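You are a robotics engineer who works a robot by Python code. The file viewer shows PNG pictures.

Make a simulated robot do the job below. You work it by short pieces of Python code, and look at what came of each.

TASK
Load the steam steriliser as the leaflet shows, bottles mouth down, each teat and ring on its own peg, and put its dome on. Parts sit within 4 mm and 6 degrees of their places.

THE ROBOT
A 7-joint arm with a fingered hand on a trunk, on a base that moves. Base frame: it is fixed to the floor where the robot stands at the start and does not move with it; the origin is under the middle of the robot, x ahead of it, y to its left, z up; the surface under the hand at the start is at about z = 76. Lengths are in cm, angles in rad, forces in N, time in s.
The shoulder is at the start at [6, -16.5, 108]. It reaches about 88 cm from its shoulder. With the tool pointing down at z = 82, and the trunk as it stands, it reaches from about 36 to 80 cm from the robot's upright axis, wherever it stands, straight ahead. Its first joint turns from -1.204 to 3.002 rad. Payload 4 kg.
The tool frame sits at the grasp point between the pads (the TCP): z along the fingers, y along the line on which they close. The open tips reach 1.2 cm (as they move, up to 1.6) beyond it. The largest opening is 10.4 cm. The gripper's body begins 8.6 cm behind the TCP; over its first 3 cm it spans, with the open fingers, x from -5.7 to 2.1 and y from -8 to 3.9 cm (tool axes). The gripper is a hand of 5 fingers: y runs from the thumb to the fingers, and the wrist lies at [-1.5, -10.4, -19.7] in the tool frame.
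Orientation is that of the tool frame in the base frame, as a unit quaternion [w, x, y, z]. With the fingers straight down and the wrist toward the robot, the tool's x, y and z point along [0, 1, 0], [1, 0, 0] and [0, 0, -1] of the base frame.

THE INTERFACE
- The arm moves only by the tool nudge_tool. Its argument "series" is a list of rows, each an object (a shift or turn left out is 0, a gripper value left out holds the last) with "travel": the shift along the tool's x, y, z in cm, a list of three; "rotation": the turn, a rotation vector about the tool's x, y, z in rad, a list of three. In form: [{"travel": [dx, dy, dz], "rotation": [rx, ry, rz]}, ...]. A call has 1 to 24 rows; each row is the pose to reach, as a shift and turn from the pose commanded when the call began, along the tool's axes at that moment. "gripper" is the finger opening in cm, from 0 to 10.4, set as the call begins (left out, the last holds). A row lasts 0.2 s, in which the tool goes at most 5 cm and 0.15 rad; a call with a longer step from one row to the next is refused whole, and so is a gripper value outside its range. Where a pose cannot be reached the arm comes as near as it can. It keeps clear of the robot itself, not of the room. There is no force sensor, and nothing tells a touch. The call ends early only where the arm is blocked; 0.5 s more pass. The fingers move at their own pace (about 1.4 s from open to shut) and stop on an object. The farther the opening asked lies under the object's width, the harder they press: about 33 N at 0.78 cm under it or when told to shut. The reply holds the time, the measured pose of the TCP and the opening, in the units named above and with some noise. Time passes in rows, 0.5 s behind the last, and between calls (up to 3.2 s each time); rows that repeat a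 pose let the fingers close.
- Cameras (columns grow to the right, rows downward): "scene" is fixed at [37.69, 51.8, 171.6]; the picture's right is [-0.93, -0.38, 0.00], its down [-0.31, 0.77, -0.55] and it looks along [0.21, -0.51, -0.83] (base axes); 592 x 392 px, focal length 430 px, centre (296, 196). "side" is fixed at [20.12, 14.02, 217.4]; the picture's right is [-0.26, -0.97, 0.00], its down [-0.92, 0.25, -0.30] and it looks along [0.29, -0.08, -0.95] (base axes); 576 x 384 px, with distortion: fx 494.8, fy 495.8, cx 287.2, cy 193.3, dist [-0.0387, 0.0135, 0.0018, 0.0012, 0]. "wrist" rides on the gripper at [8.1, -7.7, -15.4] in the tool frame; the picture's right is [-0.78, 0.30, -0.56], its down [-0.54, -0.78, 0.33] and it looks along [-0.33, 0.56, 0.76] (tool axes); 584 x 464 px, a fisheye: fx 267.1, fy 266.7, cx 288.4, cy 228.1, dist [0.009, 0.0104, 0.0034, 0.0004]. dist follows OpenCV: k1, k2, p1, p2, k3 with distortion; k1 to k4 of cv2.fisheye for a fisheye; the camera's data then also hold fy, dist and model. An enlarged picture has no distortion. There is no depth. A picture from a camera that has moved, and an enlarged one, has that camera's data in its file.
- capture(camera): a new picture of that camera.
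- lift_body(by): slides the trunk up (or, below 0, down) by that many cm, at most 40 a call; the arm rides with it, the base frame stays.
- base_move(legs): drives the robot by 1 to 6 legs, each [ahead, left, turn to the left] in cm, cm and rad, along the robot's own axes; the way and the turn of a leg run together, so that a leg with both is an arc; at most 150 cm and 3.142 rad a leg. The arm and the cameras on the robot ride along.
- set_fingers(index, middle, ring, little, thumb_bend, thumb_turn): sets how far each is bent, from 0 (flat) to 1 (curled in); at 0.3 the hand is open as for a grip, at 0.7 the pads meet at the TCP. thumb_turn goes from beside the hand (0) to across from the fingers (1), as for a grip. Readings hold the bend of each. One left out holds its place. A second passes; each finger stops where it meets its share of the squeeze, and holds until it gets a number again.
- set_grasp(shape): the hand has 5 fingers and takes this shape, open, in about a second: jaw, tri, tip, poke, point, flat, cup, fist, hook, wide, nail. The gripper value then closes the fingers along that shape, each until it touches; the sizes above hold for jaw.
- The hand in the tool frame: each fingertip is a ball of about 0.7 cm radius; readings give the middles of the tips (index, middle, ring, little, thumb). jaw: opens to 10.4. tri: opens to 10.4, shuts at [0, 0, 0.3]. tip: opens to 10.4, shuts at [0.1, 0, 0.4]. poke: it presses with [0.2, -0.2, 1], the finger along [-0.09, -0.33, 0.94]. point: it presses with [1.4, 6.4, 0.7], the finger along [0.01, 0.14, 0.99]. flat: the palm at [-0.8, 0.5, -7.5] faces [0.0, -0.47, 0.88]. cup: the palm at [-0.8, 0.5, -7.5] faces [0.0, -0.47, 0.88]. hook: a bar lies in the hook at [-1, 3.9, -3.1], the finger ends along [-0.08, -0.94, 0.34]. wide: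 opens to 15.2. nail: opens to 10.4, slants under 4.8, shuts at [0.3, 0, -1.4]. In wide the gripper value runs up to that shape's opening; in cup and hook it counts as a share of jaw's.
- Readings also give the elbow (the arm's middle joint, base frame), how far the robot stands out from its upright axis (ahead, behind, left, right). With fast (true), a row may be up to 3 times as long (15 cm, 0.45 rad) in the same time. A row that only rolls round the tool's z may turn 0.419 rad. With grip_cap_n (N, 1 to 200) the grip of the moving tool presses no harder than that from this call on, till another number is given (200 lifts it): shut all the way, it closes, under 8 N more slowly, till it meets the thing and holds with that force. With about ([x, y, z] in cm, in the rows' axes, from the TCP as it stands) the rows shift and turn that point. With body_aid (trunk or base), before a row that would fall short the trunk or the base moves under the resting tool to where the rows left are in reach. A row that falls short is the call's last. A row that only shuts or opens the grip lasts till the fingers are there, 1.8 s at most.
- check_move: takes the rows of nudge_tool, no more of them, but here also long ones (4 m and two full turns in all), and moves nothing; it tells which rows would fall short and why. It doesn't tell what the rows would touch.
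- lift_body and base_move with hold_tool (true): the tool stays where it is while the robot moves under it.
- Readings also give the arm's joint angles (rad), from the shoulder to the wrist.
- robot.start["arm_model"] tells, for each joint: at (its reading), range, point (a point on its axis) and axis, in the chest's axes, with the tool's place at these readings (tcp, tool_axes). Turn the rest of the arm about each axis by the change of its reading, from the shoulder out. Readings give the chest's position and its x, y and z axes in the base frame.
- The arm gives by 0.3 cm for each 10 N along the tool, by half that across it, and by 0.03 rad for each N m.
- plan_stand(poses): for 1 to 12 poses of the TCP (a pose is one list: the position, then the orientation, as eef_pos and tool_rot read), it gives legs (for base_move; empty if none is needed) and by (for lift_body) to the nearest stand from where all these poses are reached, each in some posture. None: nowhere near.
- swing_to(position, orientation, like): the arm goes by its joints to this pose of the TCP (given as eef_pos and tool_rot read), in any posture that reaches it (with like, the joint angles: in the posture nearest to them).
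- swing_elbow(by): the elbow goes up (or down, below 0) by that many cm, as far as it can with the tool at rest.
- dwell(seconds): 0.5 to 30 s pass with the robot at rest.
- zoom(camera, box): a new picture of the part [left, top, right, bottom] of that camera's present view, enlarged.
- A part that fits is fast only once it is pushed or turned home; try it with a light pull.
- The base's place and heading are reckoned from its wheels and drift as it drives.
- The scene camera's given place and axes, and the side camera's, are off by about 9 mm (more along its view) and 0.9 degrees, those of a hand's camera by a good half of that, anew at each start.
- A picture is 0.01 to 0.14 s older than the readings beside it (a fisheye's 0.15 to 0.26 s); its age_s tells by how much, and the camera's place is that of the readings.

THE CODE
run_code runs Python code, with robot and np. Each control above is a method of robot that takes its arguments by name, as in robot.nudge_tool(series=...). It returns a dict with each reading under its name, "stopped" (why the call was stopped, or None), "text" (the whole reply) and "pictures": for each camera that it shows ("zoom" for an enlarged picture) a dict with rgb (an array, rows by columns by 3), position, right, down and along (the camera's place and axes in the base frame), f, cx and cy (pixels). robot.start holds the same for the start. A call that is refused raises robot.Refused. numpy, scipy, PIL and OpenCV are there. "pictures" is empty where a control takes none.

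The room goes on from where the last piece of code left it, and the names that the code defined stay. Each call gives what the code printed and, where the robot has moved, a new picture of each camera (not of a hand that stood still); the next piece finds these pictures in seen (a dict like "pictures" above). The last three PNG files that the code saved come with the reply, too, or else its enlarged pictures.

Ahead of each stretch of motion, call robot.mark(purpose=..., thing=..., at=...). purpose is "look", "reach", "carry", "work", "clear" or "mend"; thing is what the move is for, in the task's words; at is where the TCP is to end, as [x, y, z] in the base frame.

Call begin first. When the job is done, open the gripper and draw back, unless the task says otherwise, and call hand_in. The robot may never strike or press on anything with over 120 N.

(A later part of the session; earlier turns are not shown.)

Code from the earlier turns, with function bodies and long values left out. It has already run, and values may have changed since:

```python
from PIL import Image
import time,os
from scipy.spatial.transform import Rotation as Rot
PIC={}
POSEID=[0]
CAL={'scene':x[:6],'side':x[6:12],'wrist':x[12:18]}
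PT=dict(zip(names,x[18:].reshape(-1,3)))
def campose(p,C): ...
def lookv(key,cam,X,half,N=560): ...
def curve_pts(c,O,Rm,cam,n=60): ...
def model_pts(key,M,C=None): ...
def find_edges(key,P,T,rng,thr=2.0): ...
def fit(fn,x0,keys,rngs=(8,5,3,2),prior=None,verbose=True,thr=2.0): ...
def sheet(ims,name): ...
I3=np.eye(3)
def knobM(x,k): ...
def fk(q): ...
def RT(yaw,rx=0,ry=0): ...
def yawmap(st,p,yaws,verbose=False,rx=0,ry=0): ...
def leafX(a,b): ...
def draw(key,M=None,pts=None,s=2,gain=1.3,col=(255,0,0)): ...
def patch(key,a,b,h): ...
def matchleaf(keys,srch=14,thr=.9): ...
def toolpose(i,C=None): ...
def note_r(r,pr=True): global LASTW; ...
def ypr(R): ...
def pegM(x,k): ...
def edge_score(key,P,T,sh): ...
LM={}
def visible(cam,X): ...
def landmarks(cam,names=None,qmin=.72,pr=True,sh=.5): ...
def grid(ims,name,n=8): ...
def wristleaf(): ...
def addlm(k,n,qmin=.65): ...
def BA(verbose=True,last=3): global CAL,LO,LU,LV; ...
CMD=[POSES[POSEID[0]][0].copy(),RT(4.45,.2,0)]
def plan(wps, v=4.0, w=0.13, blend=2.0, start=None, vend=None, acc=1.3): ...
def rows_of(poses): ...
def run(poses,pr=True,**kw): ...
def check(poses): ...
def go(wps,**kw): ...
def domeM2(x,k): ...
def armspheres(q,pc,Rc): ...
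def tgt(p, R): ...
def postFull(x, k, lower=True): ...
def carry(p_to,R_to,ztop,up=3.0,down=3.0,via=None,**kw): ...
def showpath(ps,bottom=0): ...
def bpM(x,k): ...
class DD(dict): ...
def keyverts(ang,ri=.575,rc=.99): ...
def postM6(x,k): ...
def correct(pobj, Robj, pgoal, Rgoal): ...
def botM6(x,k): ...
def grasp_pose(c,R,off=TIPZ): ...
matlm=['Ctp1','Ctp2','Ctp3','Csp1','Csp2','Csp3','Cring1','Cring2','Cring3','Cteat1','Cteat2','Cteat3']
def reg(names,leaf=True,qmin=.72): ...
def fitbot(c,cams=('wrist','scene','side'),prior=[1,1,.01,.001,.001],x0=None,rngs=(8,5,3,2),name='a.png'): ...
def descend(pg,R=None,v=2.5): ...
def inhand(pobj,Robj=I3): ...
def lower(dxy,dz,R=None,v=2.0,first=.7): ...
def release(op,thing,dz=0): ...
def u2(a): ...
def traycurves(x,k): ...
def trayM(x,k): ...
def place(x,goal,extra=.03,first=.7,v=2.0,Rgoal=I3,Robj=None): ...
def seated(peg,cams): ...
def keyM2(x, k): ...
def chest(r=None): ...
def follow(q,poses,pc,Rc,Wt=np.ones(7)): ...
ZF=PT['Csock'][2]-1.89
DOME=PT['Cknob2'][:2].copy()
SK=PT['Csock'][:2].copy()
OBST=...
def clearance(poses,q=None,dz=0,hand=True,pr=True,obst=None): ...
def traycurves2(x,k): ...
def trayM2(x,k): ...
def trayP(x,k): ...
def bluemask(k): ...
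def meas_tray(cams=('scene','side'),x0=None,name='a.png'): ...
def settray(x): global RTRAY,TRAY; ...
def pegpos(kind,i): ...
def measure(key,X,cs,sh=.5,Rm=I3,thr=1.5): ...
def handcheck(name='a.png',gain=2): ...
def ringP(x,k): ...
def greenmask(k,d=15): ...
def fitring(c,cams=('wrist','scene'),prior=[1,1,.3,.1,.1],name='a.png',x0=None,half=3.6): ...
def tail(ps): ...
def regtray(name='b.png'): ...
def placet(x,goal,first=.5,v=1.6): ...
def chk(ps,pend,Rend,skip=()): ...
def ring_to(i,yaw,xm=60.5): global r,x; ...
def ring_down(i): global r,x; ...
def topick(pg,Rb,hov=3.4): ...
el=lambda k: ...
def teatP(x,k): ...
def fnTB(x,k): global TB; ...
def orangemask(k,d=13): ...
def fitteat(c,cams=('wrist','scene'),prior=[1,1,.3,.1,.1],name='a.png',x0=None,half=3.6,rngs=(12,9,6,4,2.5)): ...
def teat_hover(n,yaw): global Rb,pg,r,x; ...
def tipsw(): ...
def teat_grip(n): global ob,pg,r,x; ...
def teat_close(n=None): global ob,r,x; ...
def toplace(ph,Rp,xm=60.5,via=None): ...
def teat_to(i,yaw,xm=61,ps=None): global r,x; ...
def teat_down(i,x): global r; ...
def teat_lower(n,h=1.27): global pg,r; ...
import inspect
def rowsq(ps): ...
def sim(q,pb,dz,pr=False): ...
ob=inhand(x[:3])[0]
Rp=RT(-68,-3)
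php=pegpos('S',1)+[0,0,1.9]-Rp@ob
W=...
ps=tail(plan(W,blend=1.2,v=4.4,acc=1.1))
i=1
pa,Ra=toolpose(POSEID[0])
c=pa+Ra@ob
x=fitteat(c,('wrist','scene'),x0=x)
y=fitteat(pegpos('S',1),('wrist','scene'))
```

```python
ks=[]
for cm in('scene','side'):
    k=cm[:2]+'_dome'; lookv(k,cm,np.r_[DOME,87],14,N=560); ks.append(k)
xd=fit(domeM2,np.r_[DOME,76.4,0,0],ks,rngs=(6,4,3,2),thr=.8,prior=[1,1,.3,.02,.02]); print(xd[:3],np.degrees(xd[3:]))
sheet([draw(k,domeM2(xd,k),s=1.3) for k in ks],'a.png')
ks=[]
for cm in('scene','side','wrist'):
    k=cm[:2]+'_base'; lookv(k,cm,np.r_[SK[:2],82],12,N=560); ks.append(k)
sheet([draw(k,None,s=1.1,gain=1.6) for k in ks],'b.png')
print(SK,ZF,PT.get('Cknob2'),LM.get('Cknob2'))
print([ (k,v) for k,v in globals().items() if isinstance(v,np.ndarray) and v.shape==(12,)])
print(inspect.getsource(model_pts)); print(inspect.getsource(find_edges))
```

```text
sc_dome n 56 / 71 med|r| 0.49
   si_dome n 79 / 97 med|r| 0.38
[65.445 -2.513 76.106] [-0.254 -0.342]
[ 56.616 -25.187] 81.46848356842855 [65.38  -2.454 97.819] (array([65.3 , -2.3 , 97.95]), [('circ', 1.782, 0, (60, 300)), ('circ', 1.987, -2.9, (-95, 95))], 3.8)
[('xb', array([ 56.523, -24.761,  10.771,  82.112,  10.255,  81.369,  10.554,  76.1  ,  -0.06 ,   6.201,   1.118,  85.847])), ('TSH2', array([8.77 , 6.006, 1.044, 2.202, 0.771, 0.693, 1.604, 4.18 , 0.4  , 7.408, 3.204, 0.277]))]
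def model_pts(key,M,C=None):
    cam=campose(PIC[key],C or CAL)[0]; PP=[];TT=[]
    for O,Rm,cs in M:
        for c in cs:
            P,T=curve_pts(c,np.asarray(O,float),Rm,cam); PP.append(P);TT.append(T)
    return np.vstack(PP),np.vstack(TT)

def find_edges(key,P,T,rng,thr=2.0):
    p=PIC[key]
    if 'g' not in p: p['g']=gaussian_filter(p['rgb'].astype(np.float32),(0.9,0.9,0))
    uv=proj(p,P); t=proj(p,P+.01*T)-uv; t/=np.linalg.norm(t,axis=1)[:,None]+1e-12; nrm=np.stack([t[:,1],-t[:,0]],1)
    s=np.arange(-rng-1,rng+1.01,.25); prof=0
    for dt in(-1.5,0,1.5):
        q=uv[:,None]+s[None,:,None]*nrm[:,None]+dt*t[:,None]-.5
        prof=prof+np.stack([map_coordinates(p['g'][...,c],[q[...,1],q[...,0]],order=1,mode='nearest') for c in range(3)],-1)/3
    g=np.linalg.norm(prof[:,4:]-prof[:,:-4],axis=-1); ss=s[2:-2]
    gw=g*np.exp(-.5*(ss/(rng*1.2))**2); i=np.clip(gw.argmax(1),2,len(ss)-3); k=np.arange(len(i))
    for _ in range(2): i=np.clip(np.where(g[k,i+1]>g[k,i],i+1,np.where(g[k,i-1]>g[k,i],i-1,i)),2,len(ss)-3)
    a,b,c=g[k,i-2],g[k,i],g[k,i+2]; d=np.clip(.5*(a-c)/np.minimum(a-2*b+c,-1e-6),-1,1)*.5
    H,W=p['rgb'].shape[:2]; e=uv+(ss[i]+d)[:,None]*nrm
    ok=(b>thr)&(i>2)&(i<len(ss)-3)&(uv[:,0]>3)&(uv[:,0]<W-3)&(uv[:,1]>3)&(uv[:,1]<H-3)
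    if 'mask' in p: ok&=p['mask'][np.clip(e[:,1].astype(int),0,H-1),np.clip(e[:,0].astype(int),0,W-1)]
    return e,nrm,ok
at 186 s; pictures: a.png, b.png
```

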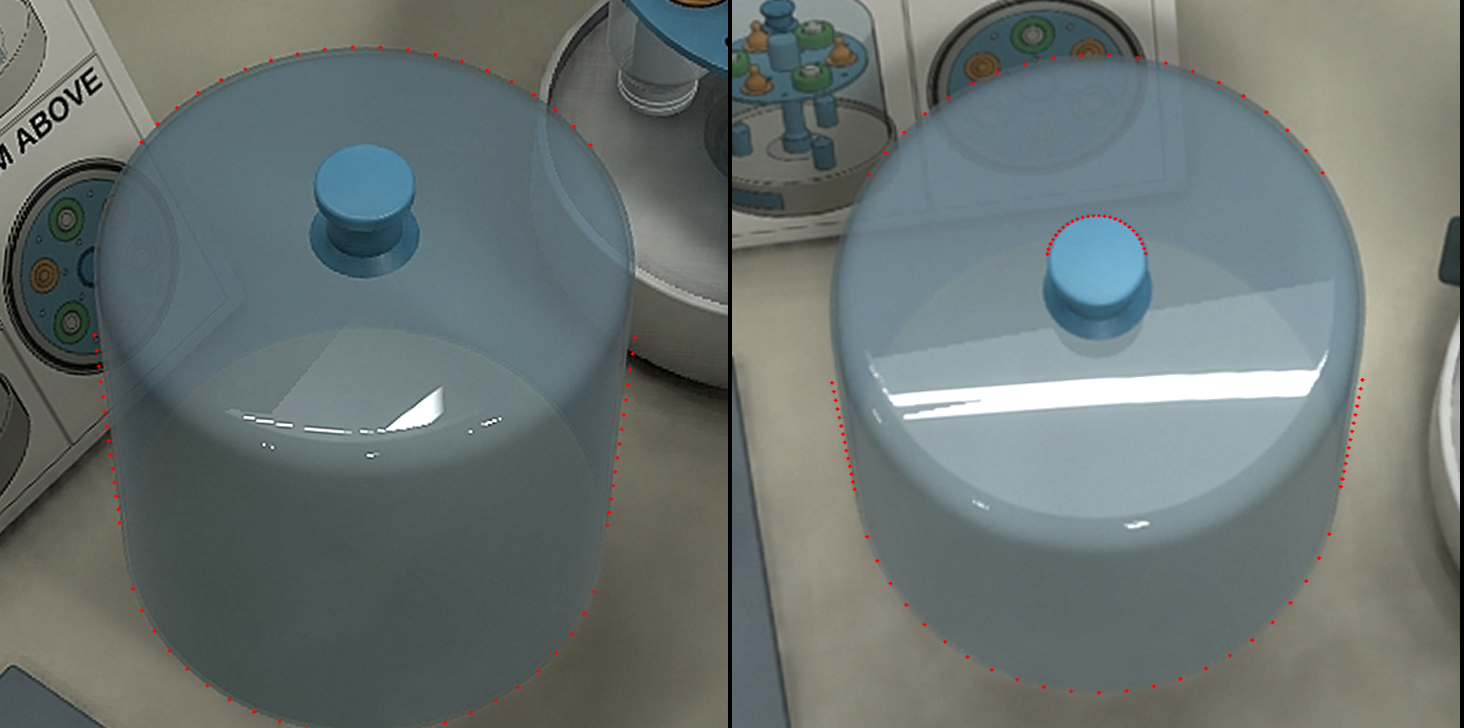

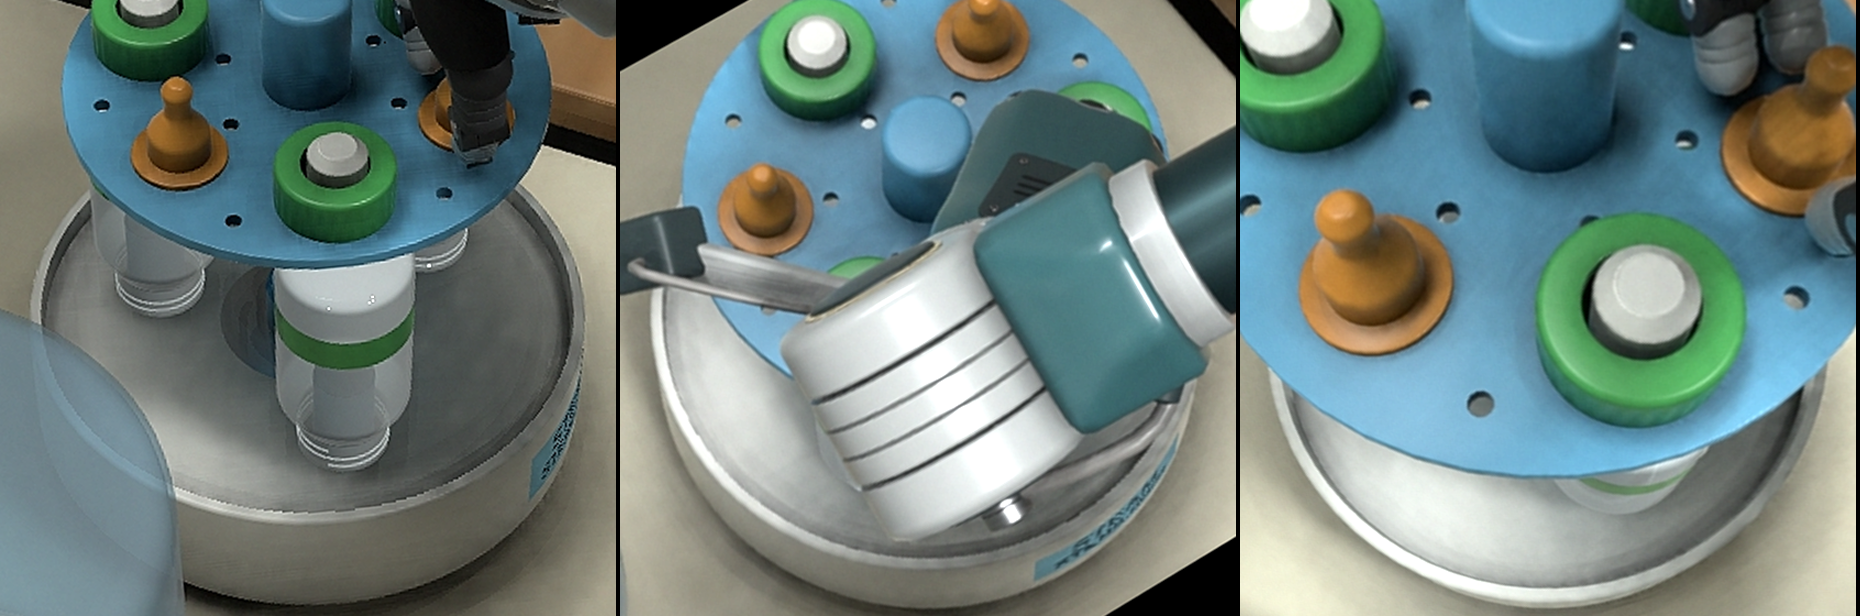

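```python
DOME=np.array([65.41,-2.48]); OBST['dome']=(DOME,10.15,94.8); OBST['knob']=(DOME,2,98.1)
p0,R0=CMD
Rk=RT(-22); pk=grasp_pose(np.r_[DOME,96.15],Rk,np.array([0,-.05,.37])); phk=pk+[0,0,3.8]
W=[(np.r_[p0[:2],102.3],R0),(np.r_[57,-15,102.6],RT(-50,4,3)),(np.r_[pk[:2]-[.3,.5],102.6],Rk),(phk,Rk)]
ps=tail(plan(W,blend=1.1,v=4.2,acc=1.3)); rowsq(ps); check(ps+[(pk,Rk)]); qk=clearance(ps+[(pk,Rk)])
pc,Rc=chest()
W=[(np.r_[pk[:2],121.3],Rk),(np.r_[SK[:2],121.3],Rk),(np.r_[SK[:2],101.9],Rk)]
pd=plan(W,blend=1.,v=4,start=(pk,Rk)); print(sim(qk,pd,0,pr=True))
Image.fromarray(np.zeros((8,8,3),np.uint8)).save('n.png')
```

```text
[ 51.  -24.3  97.2] [-68.  -3.  -3.] [ 1.41  1.36 -1.96  2.33 -2.46  1.74 -0.79] [ 32. -40. 128.]
[ 51.  -24.3  99.4] [-68.  -3.  -3.] [ 1.46  1.38 -1.93  2.37 -2.41  1.78 -0.83] [ 31. -40. 129.]
[ 51.7 -23.2 102.3] [-66.  -2.  -2.] [ 1.52  1.39 -1.88  2.4  -2.34  1.81 -0.89] [ 31. -40. 129.]
[ 53.8 -19.9 102.4] [-60.   1.  -0.] [ 1.53  1.32 -1.86  2.38 -2.32  1.75 -0.93] [ 33. -40. 129.]
[ 55.9 -16.6 102.5] [-53.   3.   2.] [ 1.54  1.26 -1.84  2.35 -2.31  1.67 -0.98] [ 35. -39. 130.]
[ 58.1 -13.4 102.6] [-46.   3.   3.] [ 1.54  1.17 -1.83  2.31 -2.31  1.62 -1.04] [ 38. -37. 130.]
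[ 60.1 -10.4 102.6] [-39.   2.   2.] [ 1.55  1.07 -1.83  2.27 -2.32  1.6  -1.1 ] [ 41. -36. 129.]
[ 62.1  -7.5 102.6] [-33.   1.   1.] [ 1.55  0.98 -1.83  2.21 -2.34  1.57 -1.17] [ 43. -34. 130.]
[ 63.7  -5.1 102.6] [-27.   1.   1.] [ 1.56  0.91 -1.83  2.16 -2.35  1.53 -1.24] [ 45. -32. 130.]
[ 64.9  -3.3 102.3] [-23.   0.   0.] [ 1.55  0.86 -1.83  2.12 -2.36  1.5  -1.29] [ 46. -31. 130.]
[ 65.3  -2.7 101. ] [-22.   0.   0.] [ 1.53  0.83 -1.85  2.09 -2.39  1.48 -1.28] [ 47. -30. 129.]
[ 65.4  -2.5 100.5] [-22.   0.   0.] [ 1.52  0.83 -1.85  2.08 -2.4   1.47 -1.28] [ 47. -30. 129.]
[ 65.5  -2.5 100.3] [-22.   0.   0.] [ 1.52  0.82 -1.85  2.08 -2.4   1.47 -1.28] [ 47. -30. 129.]
[ 65.5  -2.5 100.3] [-22.   0.   0.] [ 1.52  0.82 -1.85  2.08 -2.4   1.47 -1.28] [ 47. -30. 129.]
check: 15 rows; every row is in reach
fingertips at the last pose, as now bent (base frame): [[67.6, -2.5, 96.2], [66.9, -4.1, 96.2], [63.7, -4.6, 102.4], [63.1, -5.5, 103.0], [63.1, -1.6, 96.3]]
clear: [(('hand', 'knob'), np.float64(1.4), 14), (('hand', 'tray'), np.float64(2.7), 0), (('hand', 'dome'), np.float64(4.4), 14), (('hand', 'hub'), np.float64(4.5), 0), (('hand', 'post'), np.float64(7.3), 0)] joint margins [1.41 1.18 0.61 0.12 0.38 0.19 1.71] elbow [ 47.1 -29.2 126.8]
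[65.5 -2.5 97.7] [-22.   0.   0.] [ 1.47  0.81 -1.88  2.05 -2.46  1.44 -1.25] [ 47. -29. 127.]
[ 65.5  -2.5 100.2] [-22.   0.   0.] [ 1.51  0.82 -1.85  2.07 -2.4   1.47 -1.28] [ 47. -30. 129.]
[ 65.5  -2.5 103.8] [-22.   0.   0.] [ 1.58  0.84 -1.81  2.11 -2.32  1.51 -1.31] [ 47. -30. 130.]
[ 65.5  -2.5 107.8] [-22.   0.   0.] [ 1.65  0.85 -1.77  2.13 -2.23  1.56 -1.36] [ 46. -30. 132.]
[ 65.5  -2.5 111.8] [-22.   0.   0.] [ 1.72  0.86 -1.72  2.13 -2.14  1.6  -1.4 ] [ 46. -31. 134.]
[ 65.5  -2.5 115.7] [-22.   0.   0.] [ 1.79  0.86 -1.67  2.12 -2.05  1.65 -1.45] [ 46. -31. 136.]
[ 65.4  -2.5 119.7] [-22.   0.   0.] [ 1.86  0.85 -1.62  2.09 -1.96  1.69 -1.5 ] [ 45. -30. 137.]
[ 64.4  -5.3 121.3] [-22.   0.   0.] [ 1.9   0.94 -1.6   2.13 -1.93  1.7  -1.56] [ 43. -33. 137.]
[ 62.9  -9.  121.3] [-22.   0.   0.] [ 1.91  1.07 -1.6   2.19 -1.93  1.69 -1.62] [ 40. -36. 136.]
[ 61.5 -12.7 121.3] [-22.   0.   0.] [ 1.92  1.2  -1.59  2.24 -1.93  1.67 -1.71] [ 36. -38. 135.]
[ 60.1 -16.4 121.3] [-22.   0.   0.] [ 1.94  1.33 -1.58  2.27 -1.92  1.65 -1.81] [ 32. -40. 134.]
[ 58.6 -20.1 121.3] [-22.   0.   0.] [ 1.95  1.46 -1.57  2.28 -1.91  1.62 -1.92] [ 28. -41. 132.]
[ 57.2 -23.8 121.3] [-22.   0.   0.] [ 1.96  1.59 -1.56  2.28 -1.9   1.6  -2.05] [ 25. -42. 131.]
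[ 56.6 -25.2 118.2] [-22.   0.   0.] [ 1.91  1.67 -1.61  2.31 -1.97  1.51 -2.07] [ 22. -42. 130.]
[ 56.6 -25.2 114.3] [-22.   0.   0.] [ 1.85  1.69 -1.69  2.33 -2.07  1.41 -2.03] [ 21. -42. 130.]
[ 56.6 -25.2 110.3] [-22.   0.   0.] [ 1.78  1.7  -1.78  2.34 -2.18  1.31 -1.97] [ 21. -42. 129.]
[ 56.6 -25.2 106.9] [-22.   0.   0.] [ 1.72  1.7  -1.86  2.33 -2.29  1.23 -1.91] [ 21. -42. 130.]
[ 56.6 -25.2 104.3] [-22.   0.   0.] [ 1.68  1.68 -1.91  2.31 -2.37  1.17 -1.85] [ 21. -42. 130.]
[ 56.6 -25.2 102.7] [-22.   0.   0.] [ 1.65  1.67 -1.95  2.3  -2.42  1.13 -1.81] [ 22. -42. 130.]
[ 56.6 -25.2 101.9] [-22.   0.   0.] [ 1.64  1.66 -1.97  2.29 -2.44  1.11 -1.79] [ 22. -42. 130.]
(array([ 1.639,  1.661, -1.965,  2.293, -2.445,  1.114, -1.791]), array([1.01, 0.86, 0.6 , 0.18, 0.41, 0.3 , 0.93]), np.float64(0.0))
at 186 s; pictures: scene, wrist, side, n.png
```

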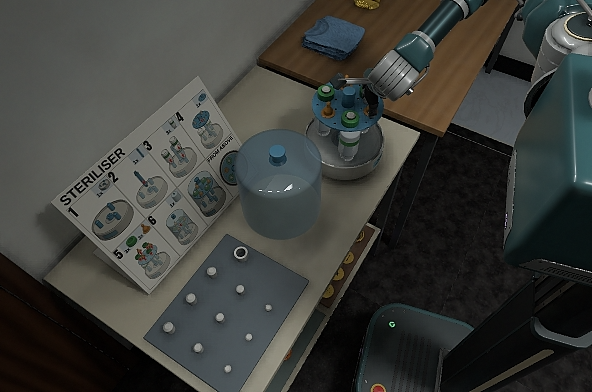

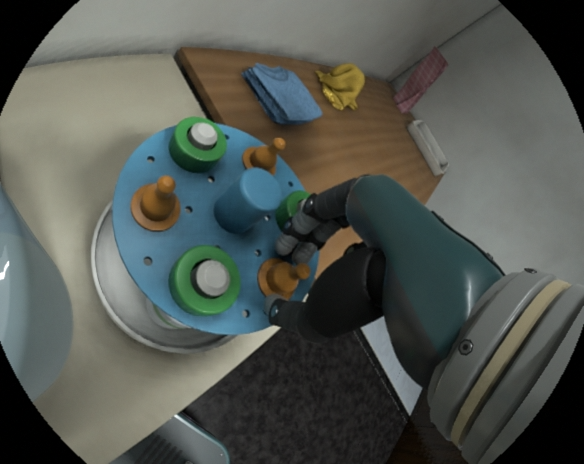

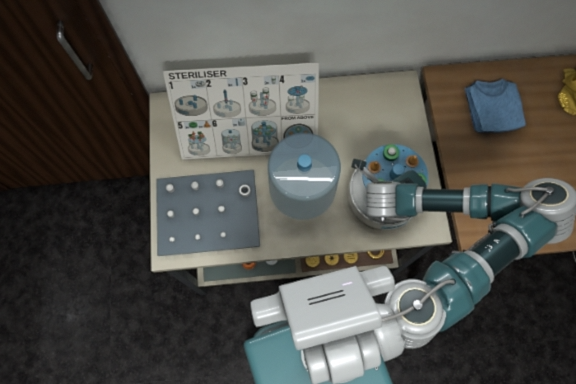

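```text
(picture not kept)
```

```python
robot.mark(purpose='reach',thing='dome',at=pk.tolist())
r=run(ps)
regtray('z.png'); os.remove('z.png')
ks=[]
for cm in('wrist','scene','side'):
    k=cm[:2]+'_knob'; lookv(k,cm,np.r_[DOME,96.6],3.6,N=400); ks.append(k)
x0=np.r_[DOME,97.82,1.782,1.782,-.65,1.987,-2.9]
sheet([draw(k,knobM(x0,k),s=1.5,gain=1.5) for k in ks],'a.png')
print(toolpose(POSEID[0]))
```

```text
pose 78 t 188.8 stopped None [ 65.22  -2.58 100.5 ] yaw/rx/ry [-22.02  -0.1   -0.06] open 3.06 q [1.55, 0.822, -1.883, 2.101, -2.395, 1.471, -1.251] elbow [47.02, -29.7, 129.22] chest [13.78, 7.88, 130.52]
   err [-0.236 -0.081  0.18 ] [-0.1  -0.06 -0.02] bend [0.59, 0.59, 0.95, 0.96, 0.58, 1.0] tips [[0.91, 2.21, 0.43], [-0.94, 2.18, 0.43], [-2.54, -0.78, -5.45], [-3.56, -0.88, -6.23], [-0.02, -2.3, 0.31]]
tray [ 56.665 -25.171  94.306] [-5.868  0.085 -0.007]
   twrist n 286 / 1202 med|r| 0.4
pose corr [ 0.27  -0.247 -1.135] [-40.3   0.7 -15.6]
(array([65.49 , -2.827, 99.365]), array([[ 0.389,  0.921,  0.   ],
       [ 0.92 , -0.389, -0.042],
       [-0.039,  0.016, -0.999]]))
at 189 s; pictures: scene, wrist, side, a.png
```

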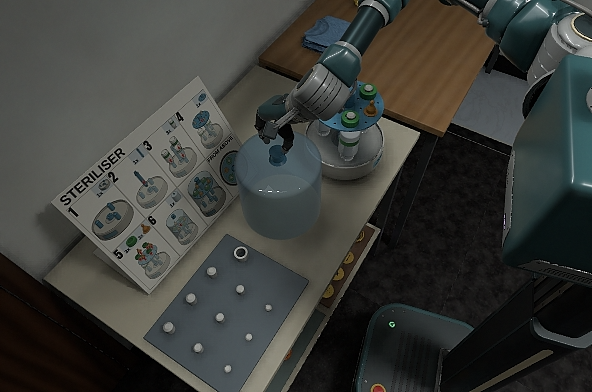

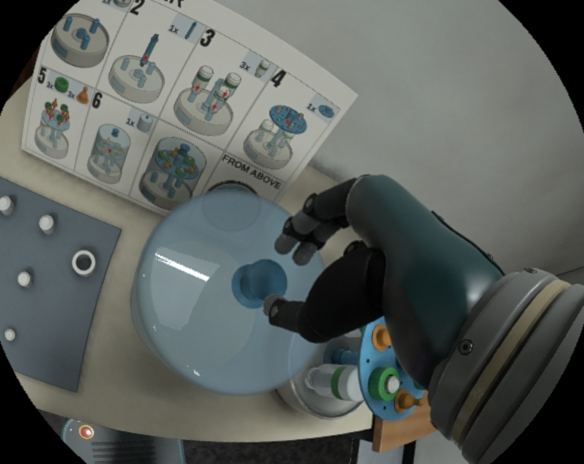

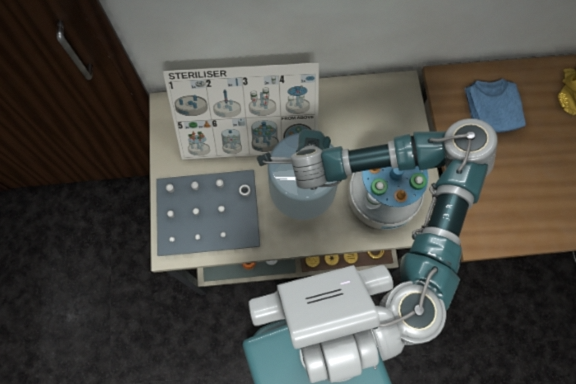

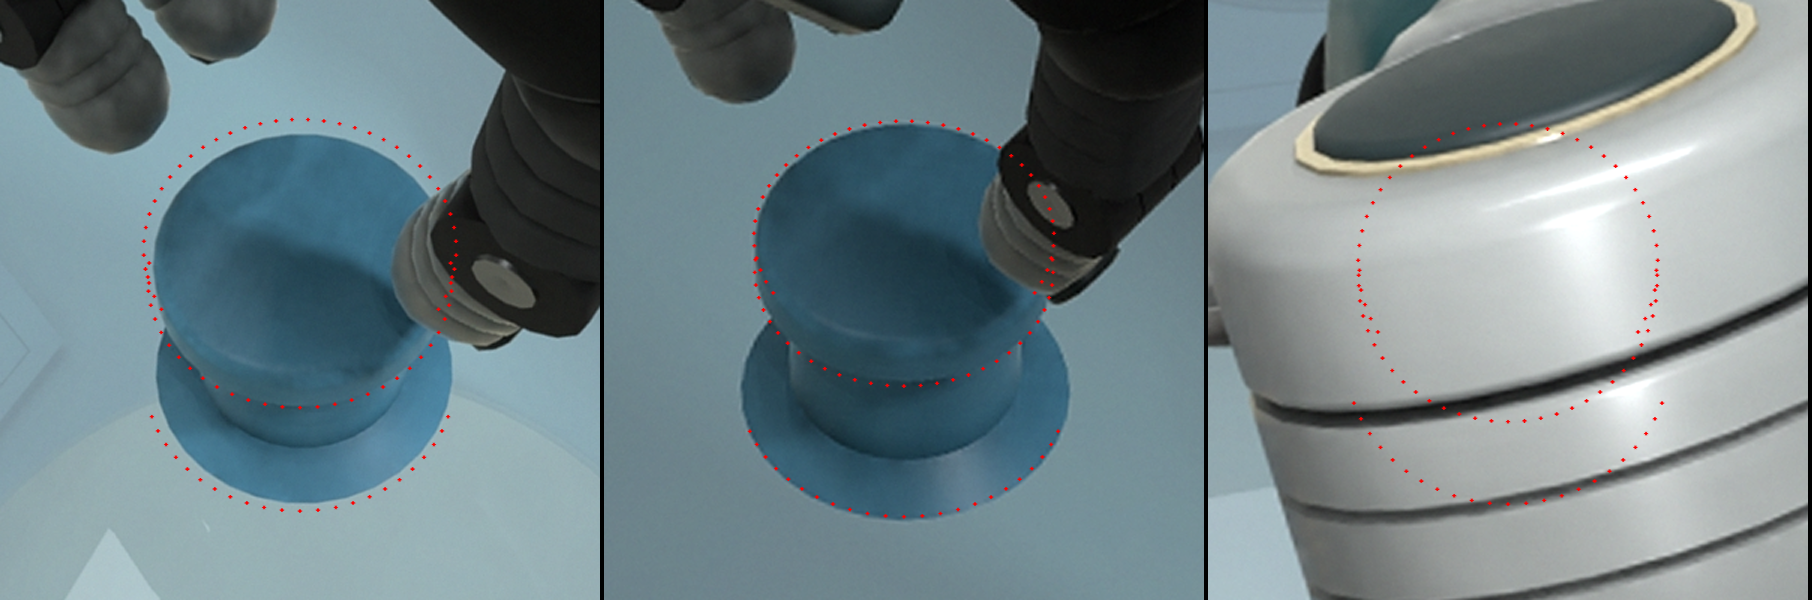

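```python
CAL[('pose',POSEID[0])]=np.zeros(6)
print(list(LM))
reg(matlm,qmin=.75)
ks=[]
for cm in('wrist','scene'):
    k=cm[:2]+'_knob'; lookv(k,cm,np.r_[DOME,96.6],3.6,N=400); ks.append(k)
def knobM3(x,k): return [([x[0],x[1],x[2]],I3,[('circ',x[3],0,(100,250)),('circ',x[4],x[5],(-50,50)),('circ',x[6],x[7],(-60,60)),('circ',x[8],x[9],(-45,45))])]
x0=np.r_[DOME,97.82,1.782,1.75,-.6,1.987,-2.9,1.385,-2.5]
xk=fit(knobM3,x0,ks,rngs=(10,6,4,2),thr=.8,prior=[1,1,.2,.05,.1,.2,.05,.1,.05,.2]); print(xk)
sheet([draw(k,knobM3(xk,k),s=1.8,gain=1.7) for k in ks],'a.png')
print(toolpose(POSEID[0]))
```

```text
['Ctp1', 'Csp1', 'Ctp2', 'Csp2', 'Ctp3', 'Csp3', 'Chold', 'Csock', 'Cbp0', 'Cbp1', 'Cbp2', 'Cknob2', 'Cpost2']
leaf 49
reg 1 [ 0.092  0.141 -0.099] [0.6 1.6 2.5]
   wr_knob n 71 / 76 med|r| 0.21
   sc_knob n 70 / 76 med|r| 0.3
[65.422 -2.547 97.687  1.787  1.802 -0.49   2.01  -2.884  1.409 -2.486]
(array([ 65.312,  -2.439, 100.401]), array([[ 0.373,  0.928, -0.   ],
       [ 0.928, -0.373, -0.001],
       [-0.001, -0.   , -1.   ]]))
at 189 s; pictures: a.png
```

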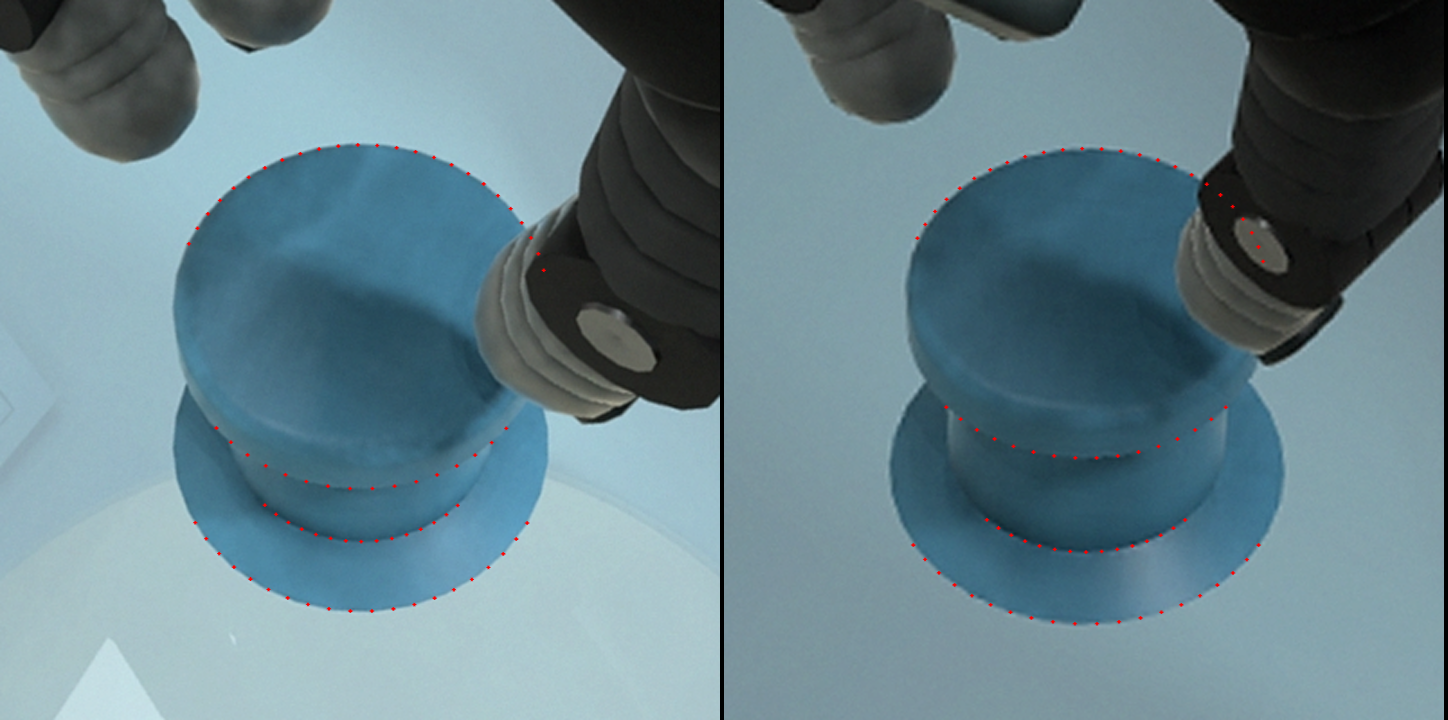

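```python
DOME=xk[:2].copy(); XK=xk.copy()
pk=grasp_pose(np.r_[DOME,96.0],Rk,np.array([0,-.05,.37])); pa,Ra=toolpose(POSEID[0])
ps=tail(plan([(pk-(pa-CMD[0]),CMD[1])],v=1.5,acc=.4)); print([p[2].round(2) for p,_ in ps])
r=run(ps,gripper=5.0)
reg(matlm,qmin=.75)
ks=[]
for cm in('wrist','scene'):
    k=cm[:2]+'_knob'; lookv(k,cm,np.r_[DOME,96.6],3.6,N=400); ks.append(k)
xk2=fit(knobM3,XK,ks,rngs=(8,6,4,2),thr=.8,prior=[1,1,.3]+[1e-4]*7); print(xk2[:3])
sheet([draw(k,knobM3(xk2,k),s=1.5,gain=1.7) for k in ks],'a.png')
print('tips',tipsw(),'knob in hand',inhand(np.r_[xk2[:2],96.0])[0])
```

```text
[np.float64(99.58), np.float64(98.47), np.float64(97.47), np.float64(96.74), np.float64(96.4), np.float64(96.31), np.float64(96.29)]
pose 79 t 190.2 stopped None [65.46 -2.5  96.44] yaw/rx/ry [-22.02  -0.1   -0.06] open 4.94 q [1.471, 0.799, -1.92, 2.047, -2.482, 1.421, -1.215] elbow [47.14, -28.95, 127.28] chest [13.8, 7.9, 130.52]
   err [-0.152  0.126  0.151] [-0.1  -0.06 -0.02] bend [0.51, 0.51, 0.95, 0.96, 0.52, 1.0] tips [[0.9, 3.21, 0.4], [-0.98, 3.24, 0.43], [-2.54, -0.78, -5.45], [-3.56, -0.88, -6.23], [0.06, -3.27, 0.27]]
leaf 49
reg 0 [ 0.003 -0.115  0.023] [-0.1  2.9 -0.8]
   wr_knob n 68 / 76 med|r| 0.34
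   sc_knob n 52 / 76 med|r| 1.09
[65.436 -2.529 97.739]
tips [[68.776 -2.987 96.058]
 [68.097 -4.741 96.032]
 [62.455 -1.332 96.196]] knob in hand [ 0.071 -0.057  0.463]
at 190 s; pictures: scene, wrist, side, a.png
```

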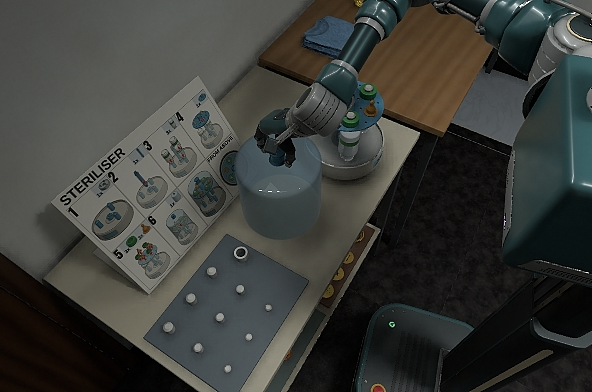

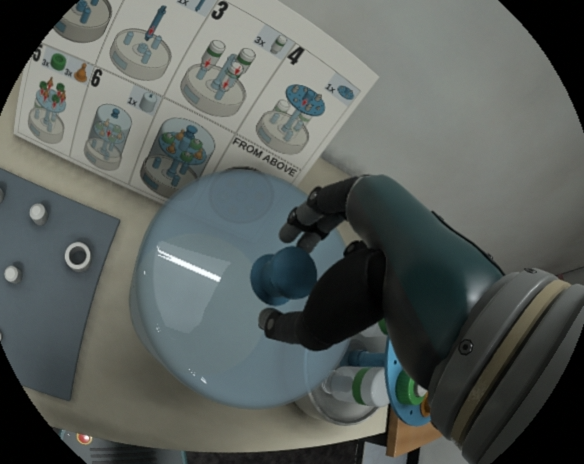

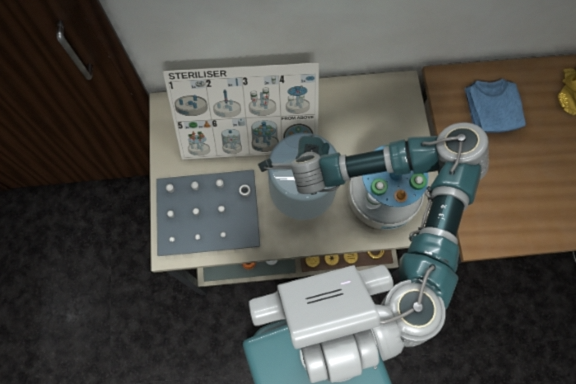

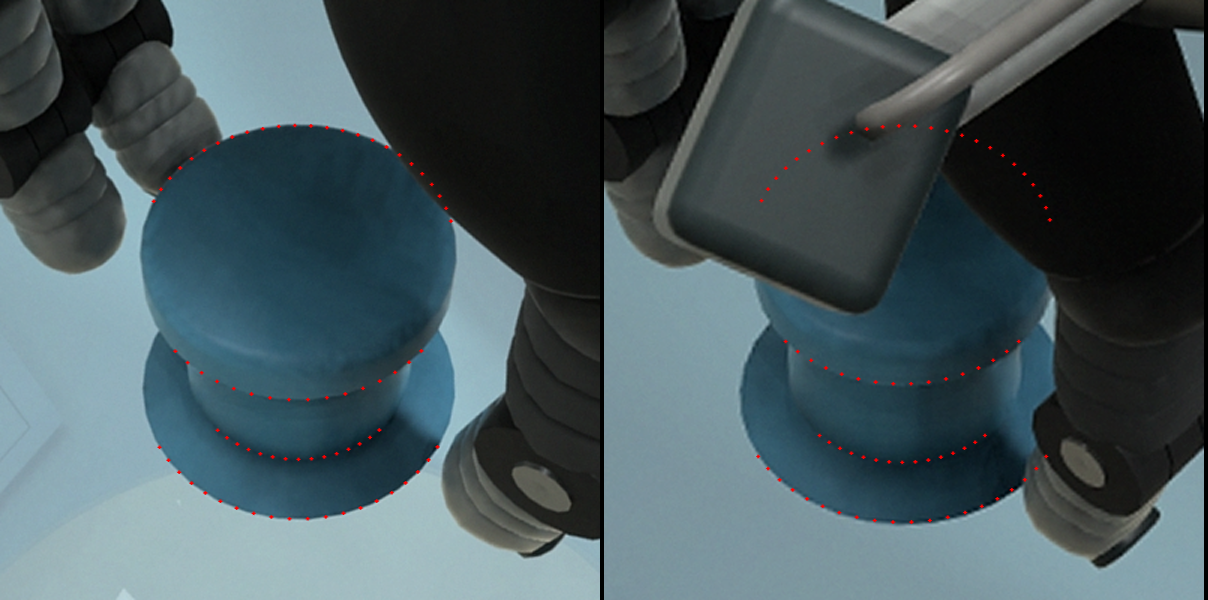

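```python
r=run([tuple(CMD)],gripper=0,grip_cap_n=20)
reg(matlm,qmin=.75)
k='wr_knob'; lookv(k,'wrist',np.r_[DOME,96.6],3.6,N=400)
xk2=fit(knobM3,XK,[k],rngs=(8,6,4,2),thr=.8,prior=[1,1,.1]+[1e-4]*7); print(xk2[:3])
sheet([draw(k,knobM3(xk2,k),s=1.5,gain=1.7)],'a.png')
print('tips',tipsw(),'knob in hand',inhand(np.r_[xk2[:2],96.0])[0])
ks=[]
for cm in('scene','side','wrist'):
    k=cm[:2]+'_dome'; lookv(k,cm,np.r_[DOME,87 if cm!='wrist' else 90],14,N=560); ks.append(k)
def domeM3(x,k):
    cs=[('circ',x[5],0,(-70,70)),('sil',x[6],2.5,15)] if k[:2]!='wr' else [('circ',x[5],0,(-180,180))]
    return [([x[0],x[1],x[2]],Rot.from_rotvec([x[3],x[4],0]).as_matrix(),cs)]
xd=fit(domeM3,np.r_[xk2[:2],75.9,0,0,10.1,10.1],ks[:2],rngs=(6,4,3,2),thr=.8,prior=[1,1,.3,1e-4,1e-4,.2,.2]); print(xd)
sheet([draw(k,domeM3(xd,k),s=1.1) for k in ks],'b.png')
```

```text
pose 80 t 192.0 stopped None [65.44 -2.49 96.51] yaw/rx/ry [-22.02  -0.25  -0.03] open 2.07 q [1.471, 0.799, -1.918, 2.047, -2.482, 1.422, -1.215] elbow [47.14, -28.95, 127.28] chest [13.81, 7.88, 130.52]
   err [-0.172  0.136  0.221] [-0.13 -0.22 -0.02] bend [0.63, 0.63, 0.95, 0.96, 0.59, 1.0] tips [[0.91, 1.6, 0.38], [-0.95, 1.48, 0.45], [-2.54, -0.78, -5.45], [-3.56, -0.88, -6.23], [0.03, -2.36, 0.32]]
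leaf 49
reg 0 [ 0.056 -0.075 -0.045] [-0.3  1.6 -0.7]
   wr_knob n 67 / 76 med|r| 0.34
[65.396 -2.511 97.736]
tips [[67.322 -2.324 96.088]
 [66.512 -4.003 96.021]
 [63.321 -1.652 96.138]] knob in hand [ 0.013 -0.114  0.465]
   sc_dome n 40 / 51 med|r| 0.44
   si_dome n 46 / 51 med|r| 0.51
[65.339 -2.45  75.96   0.     0.    10.127 10.029]
at 192 s; pictures: scene, wrist, side, a.png, b.png
```

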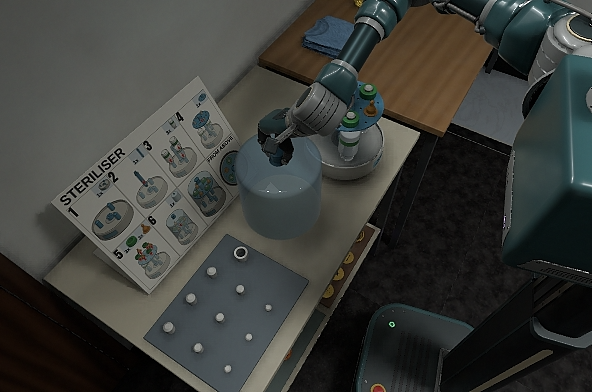

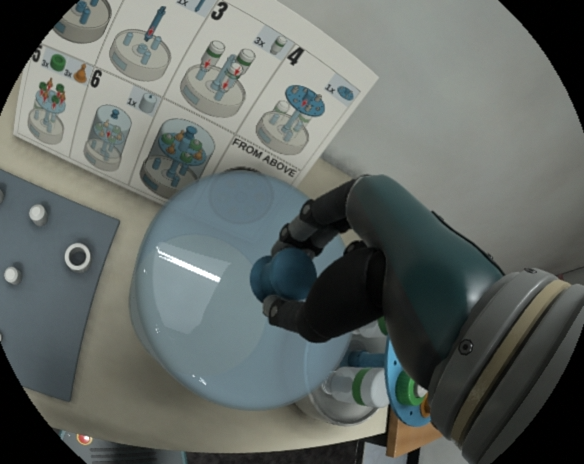

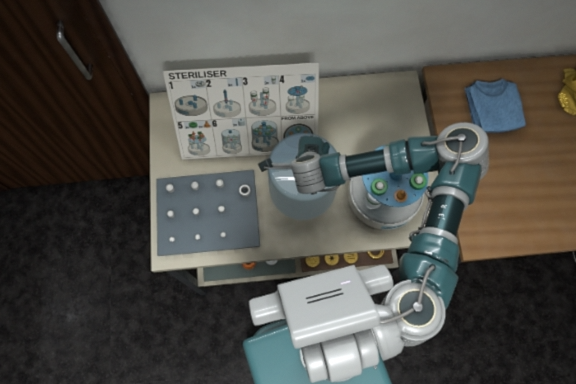

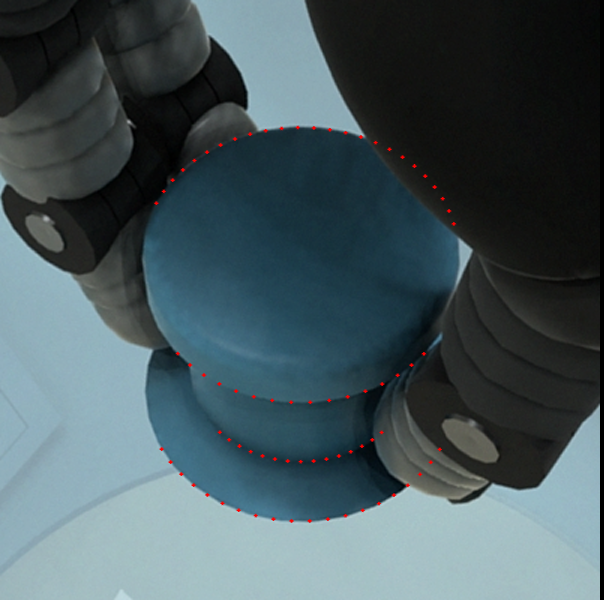

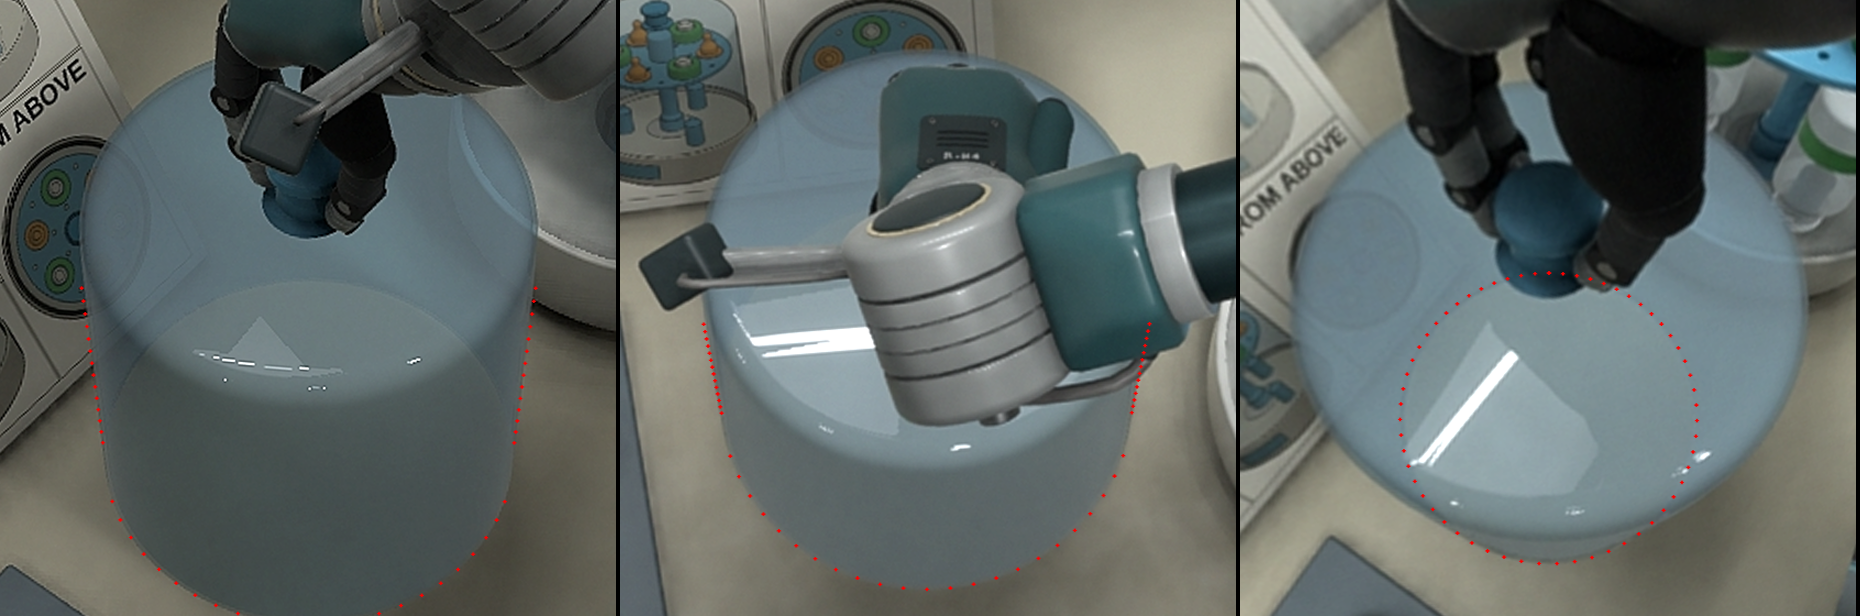

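```python
_cp0=globals().get('_cp0',curve_pts)
def curve_pts(c,O,Rm,cam,n=60):
    if c[0]!='tor': return _cp0(c,O,Rm,cam,n)
    cl=Rm.T@(cam-O); R_,rc,H,part=c[1:5]; a0=np.arctan2(cl[1],cl[0]); rho=np.hypot(*cl[:2])
    def P(t):
        A=rho*np.cos(t-a0)-(R_-rc); B=cl[2]-(H-rc); ph=np.arctan2(B,A)-np.arccos(rc/np.hypot(A,B)); r_=R_-rc+rc*np.cos(ph)
        return np.stack([r_*np.cos(t),r_*np.sin(t),H-rc+rc*np.sin(ph)],1)
    t=a0+np.radians(np.linspace(part[0],part[1],max(4,int(n*(part[1]-part[0])/360)))); T=P(t+1e-3)-P(t); T/=np.linalg.norm(T,axis=1)[:,None]
    return O+P(t)@Rm.T,T@Rm.T
def domeS(x,s,k):
    R_,rc,H,rf,rb=s[:5]; c=k[:2]
    if c=='sc': cs=[('circ',rb,0,(-75,75)),('sil',R_,2,15),('tor',R_,rc,H,(90,130)),('tor',R_,rc,H,(230,270)),('circ',rf,0,(115,245))]
    elif c=='si': cs=[('circ',rb,0,(-65,65)),('sil',R_,2,15),('tor',R_,rc,H,(85,275))]
    else: cs=[('circ',rb,0,(-35,35)),('sil',R_,3,15),('tor',R_,rc,H,(48,145)),('tor',R_,rc,H,(215,312)),('circ',rf,0,(100,165)),('circ',rf,0,(195,260)),('circ',2.01,s[5],(-55,35)),('circ',1.787,s[5]+2.884,(120,230))]
    return [(x[:3],Rot.from_rotvec([x[3],x[4],0]).as_matrix(),cs)]
ks=[]
for cm in('scene','side','wrist'):
    k=cm[:2]+'_dome'; lookv(k,cm,np.r_[DOME,86 if cm!='wrist' else 91],15 if cm!='wrist' else 13.5,N=640); ks.append(k)
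fn=lambda y,k:domeS(y[:5],y[5:],k)
y=fit(fn,np.r_[65.39,-2.5,75.96,0,0,10.05,1.5,18.7,9.95,10.1,18.88],ks,rngs=(6,4,3,2),thr=.6,prior=[1,1,.2,.003,.003,.2,1,1,.3,.2,.3]); print(y[:3],np.degrees(y[3:5]),y[5:])
sheet([draw(k,fn(y,k),s=1.) for k in ks],'b.png')
```

```text
sc_dome n 84 / 86 med|r| 0.29
   si_dome n 73 / 80 med|r| 0.47
   wr_dome n 110 / 124 med|r| 0.78
[65.325 -2.439 75.92 ] [0.197 0.08 ] [ 9.999  2.786 19.791  9.913 10.102 18.973]
at 192 s; pictures: b.png
```

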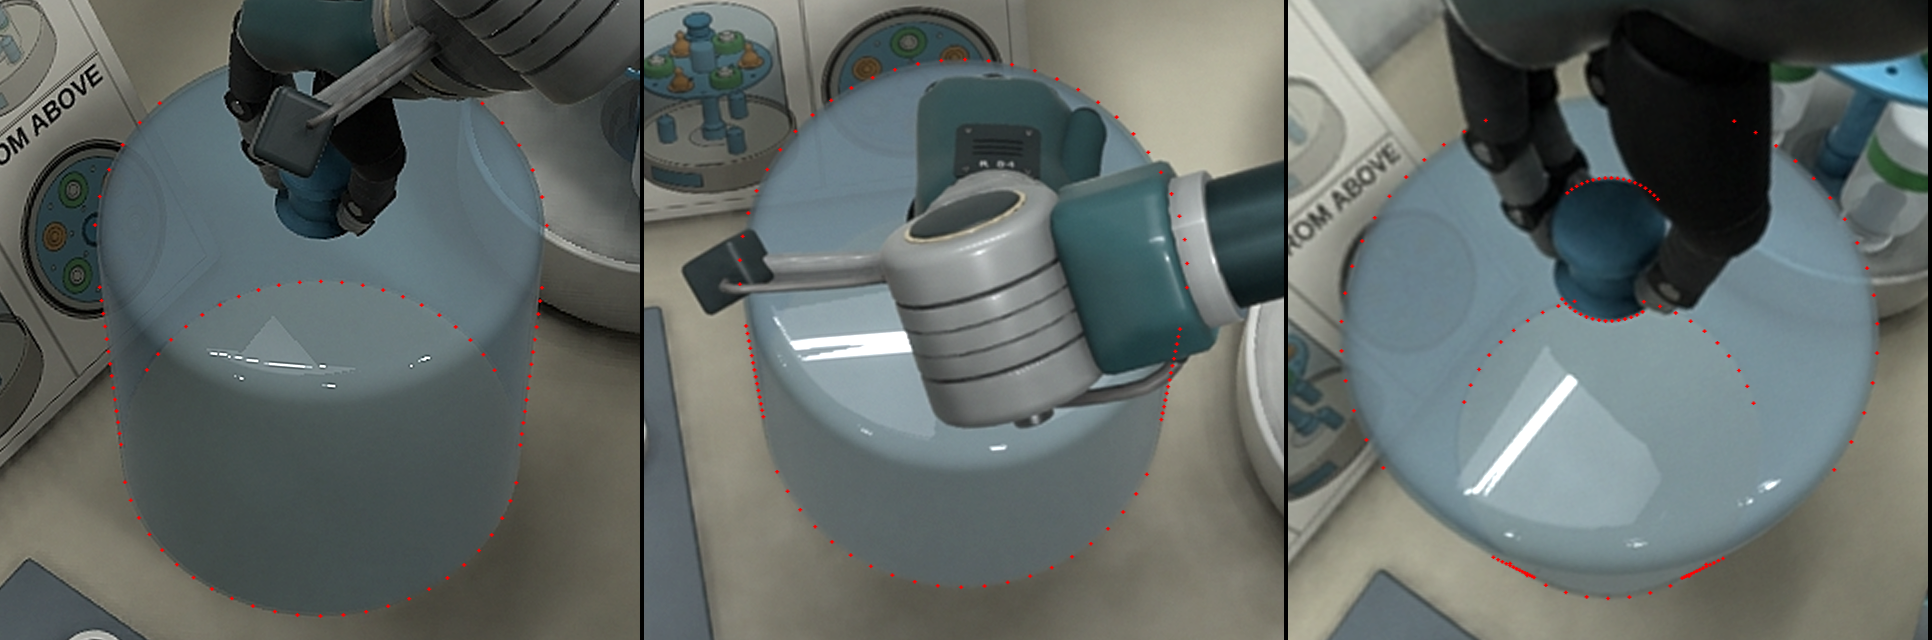

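```python
ims=[]
cs=campose(PIC['sc_dome'],CAL)[0]; a0=np.arctan2(cs[1]-DOME[1],cs[0]-DOME[0])
for a,h in((0,76),(np.pi/2,76.5),(np.pi,76),(np.pi/2,93.5)):
    lookv('z','scene',np.r_[DOME+10*u2(a0+a),h],2.6,N=400); ims.append(draw('z',fn(y,'sc_dome'),s=1.1,gain=2))
sheet(ims,'a.png'); ims=[]
a0=np.arctan2(cs[1]-SK[1],cs[0]-SK[0])
for cm,a in(('scene',0.2),('scene',np.pi/2-.1),('scene',np.pi/2+.7),('side',0)):
    lookv('z',cm,np.r_[SK[:2]+10.4*u2(a0+a),82],2.6,N=400); ims.append(draw('z',None,s=1.1,gain=1.6 if cm=='scene' else 1))
sheet(ims,'b.png')
```

```text
at 192 s; pictures: a.png, b.png
```

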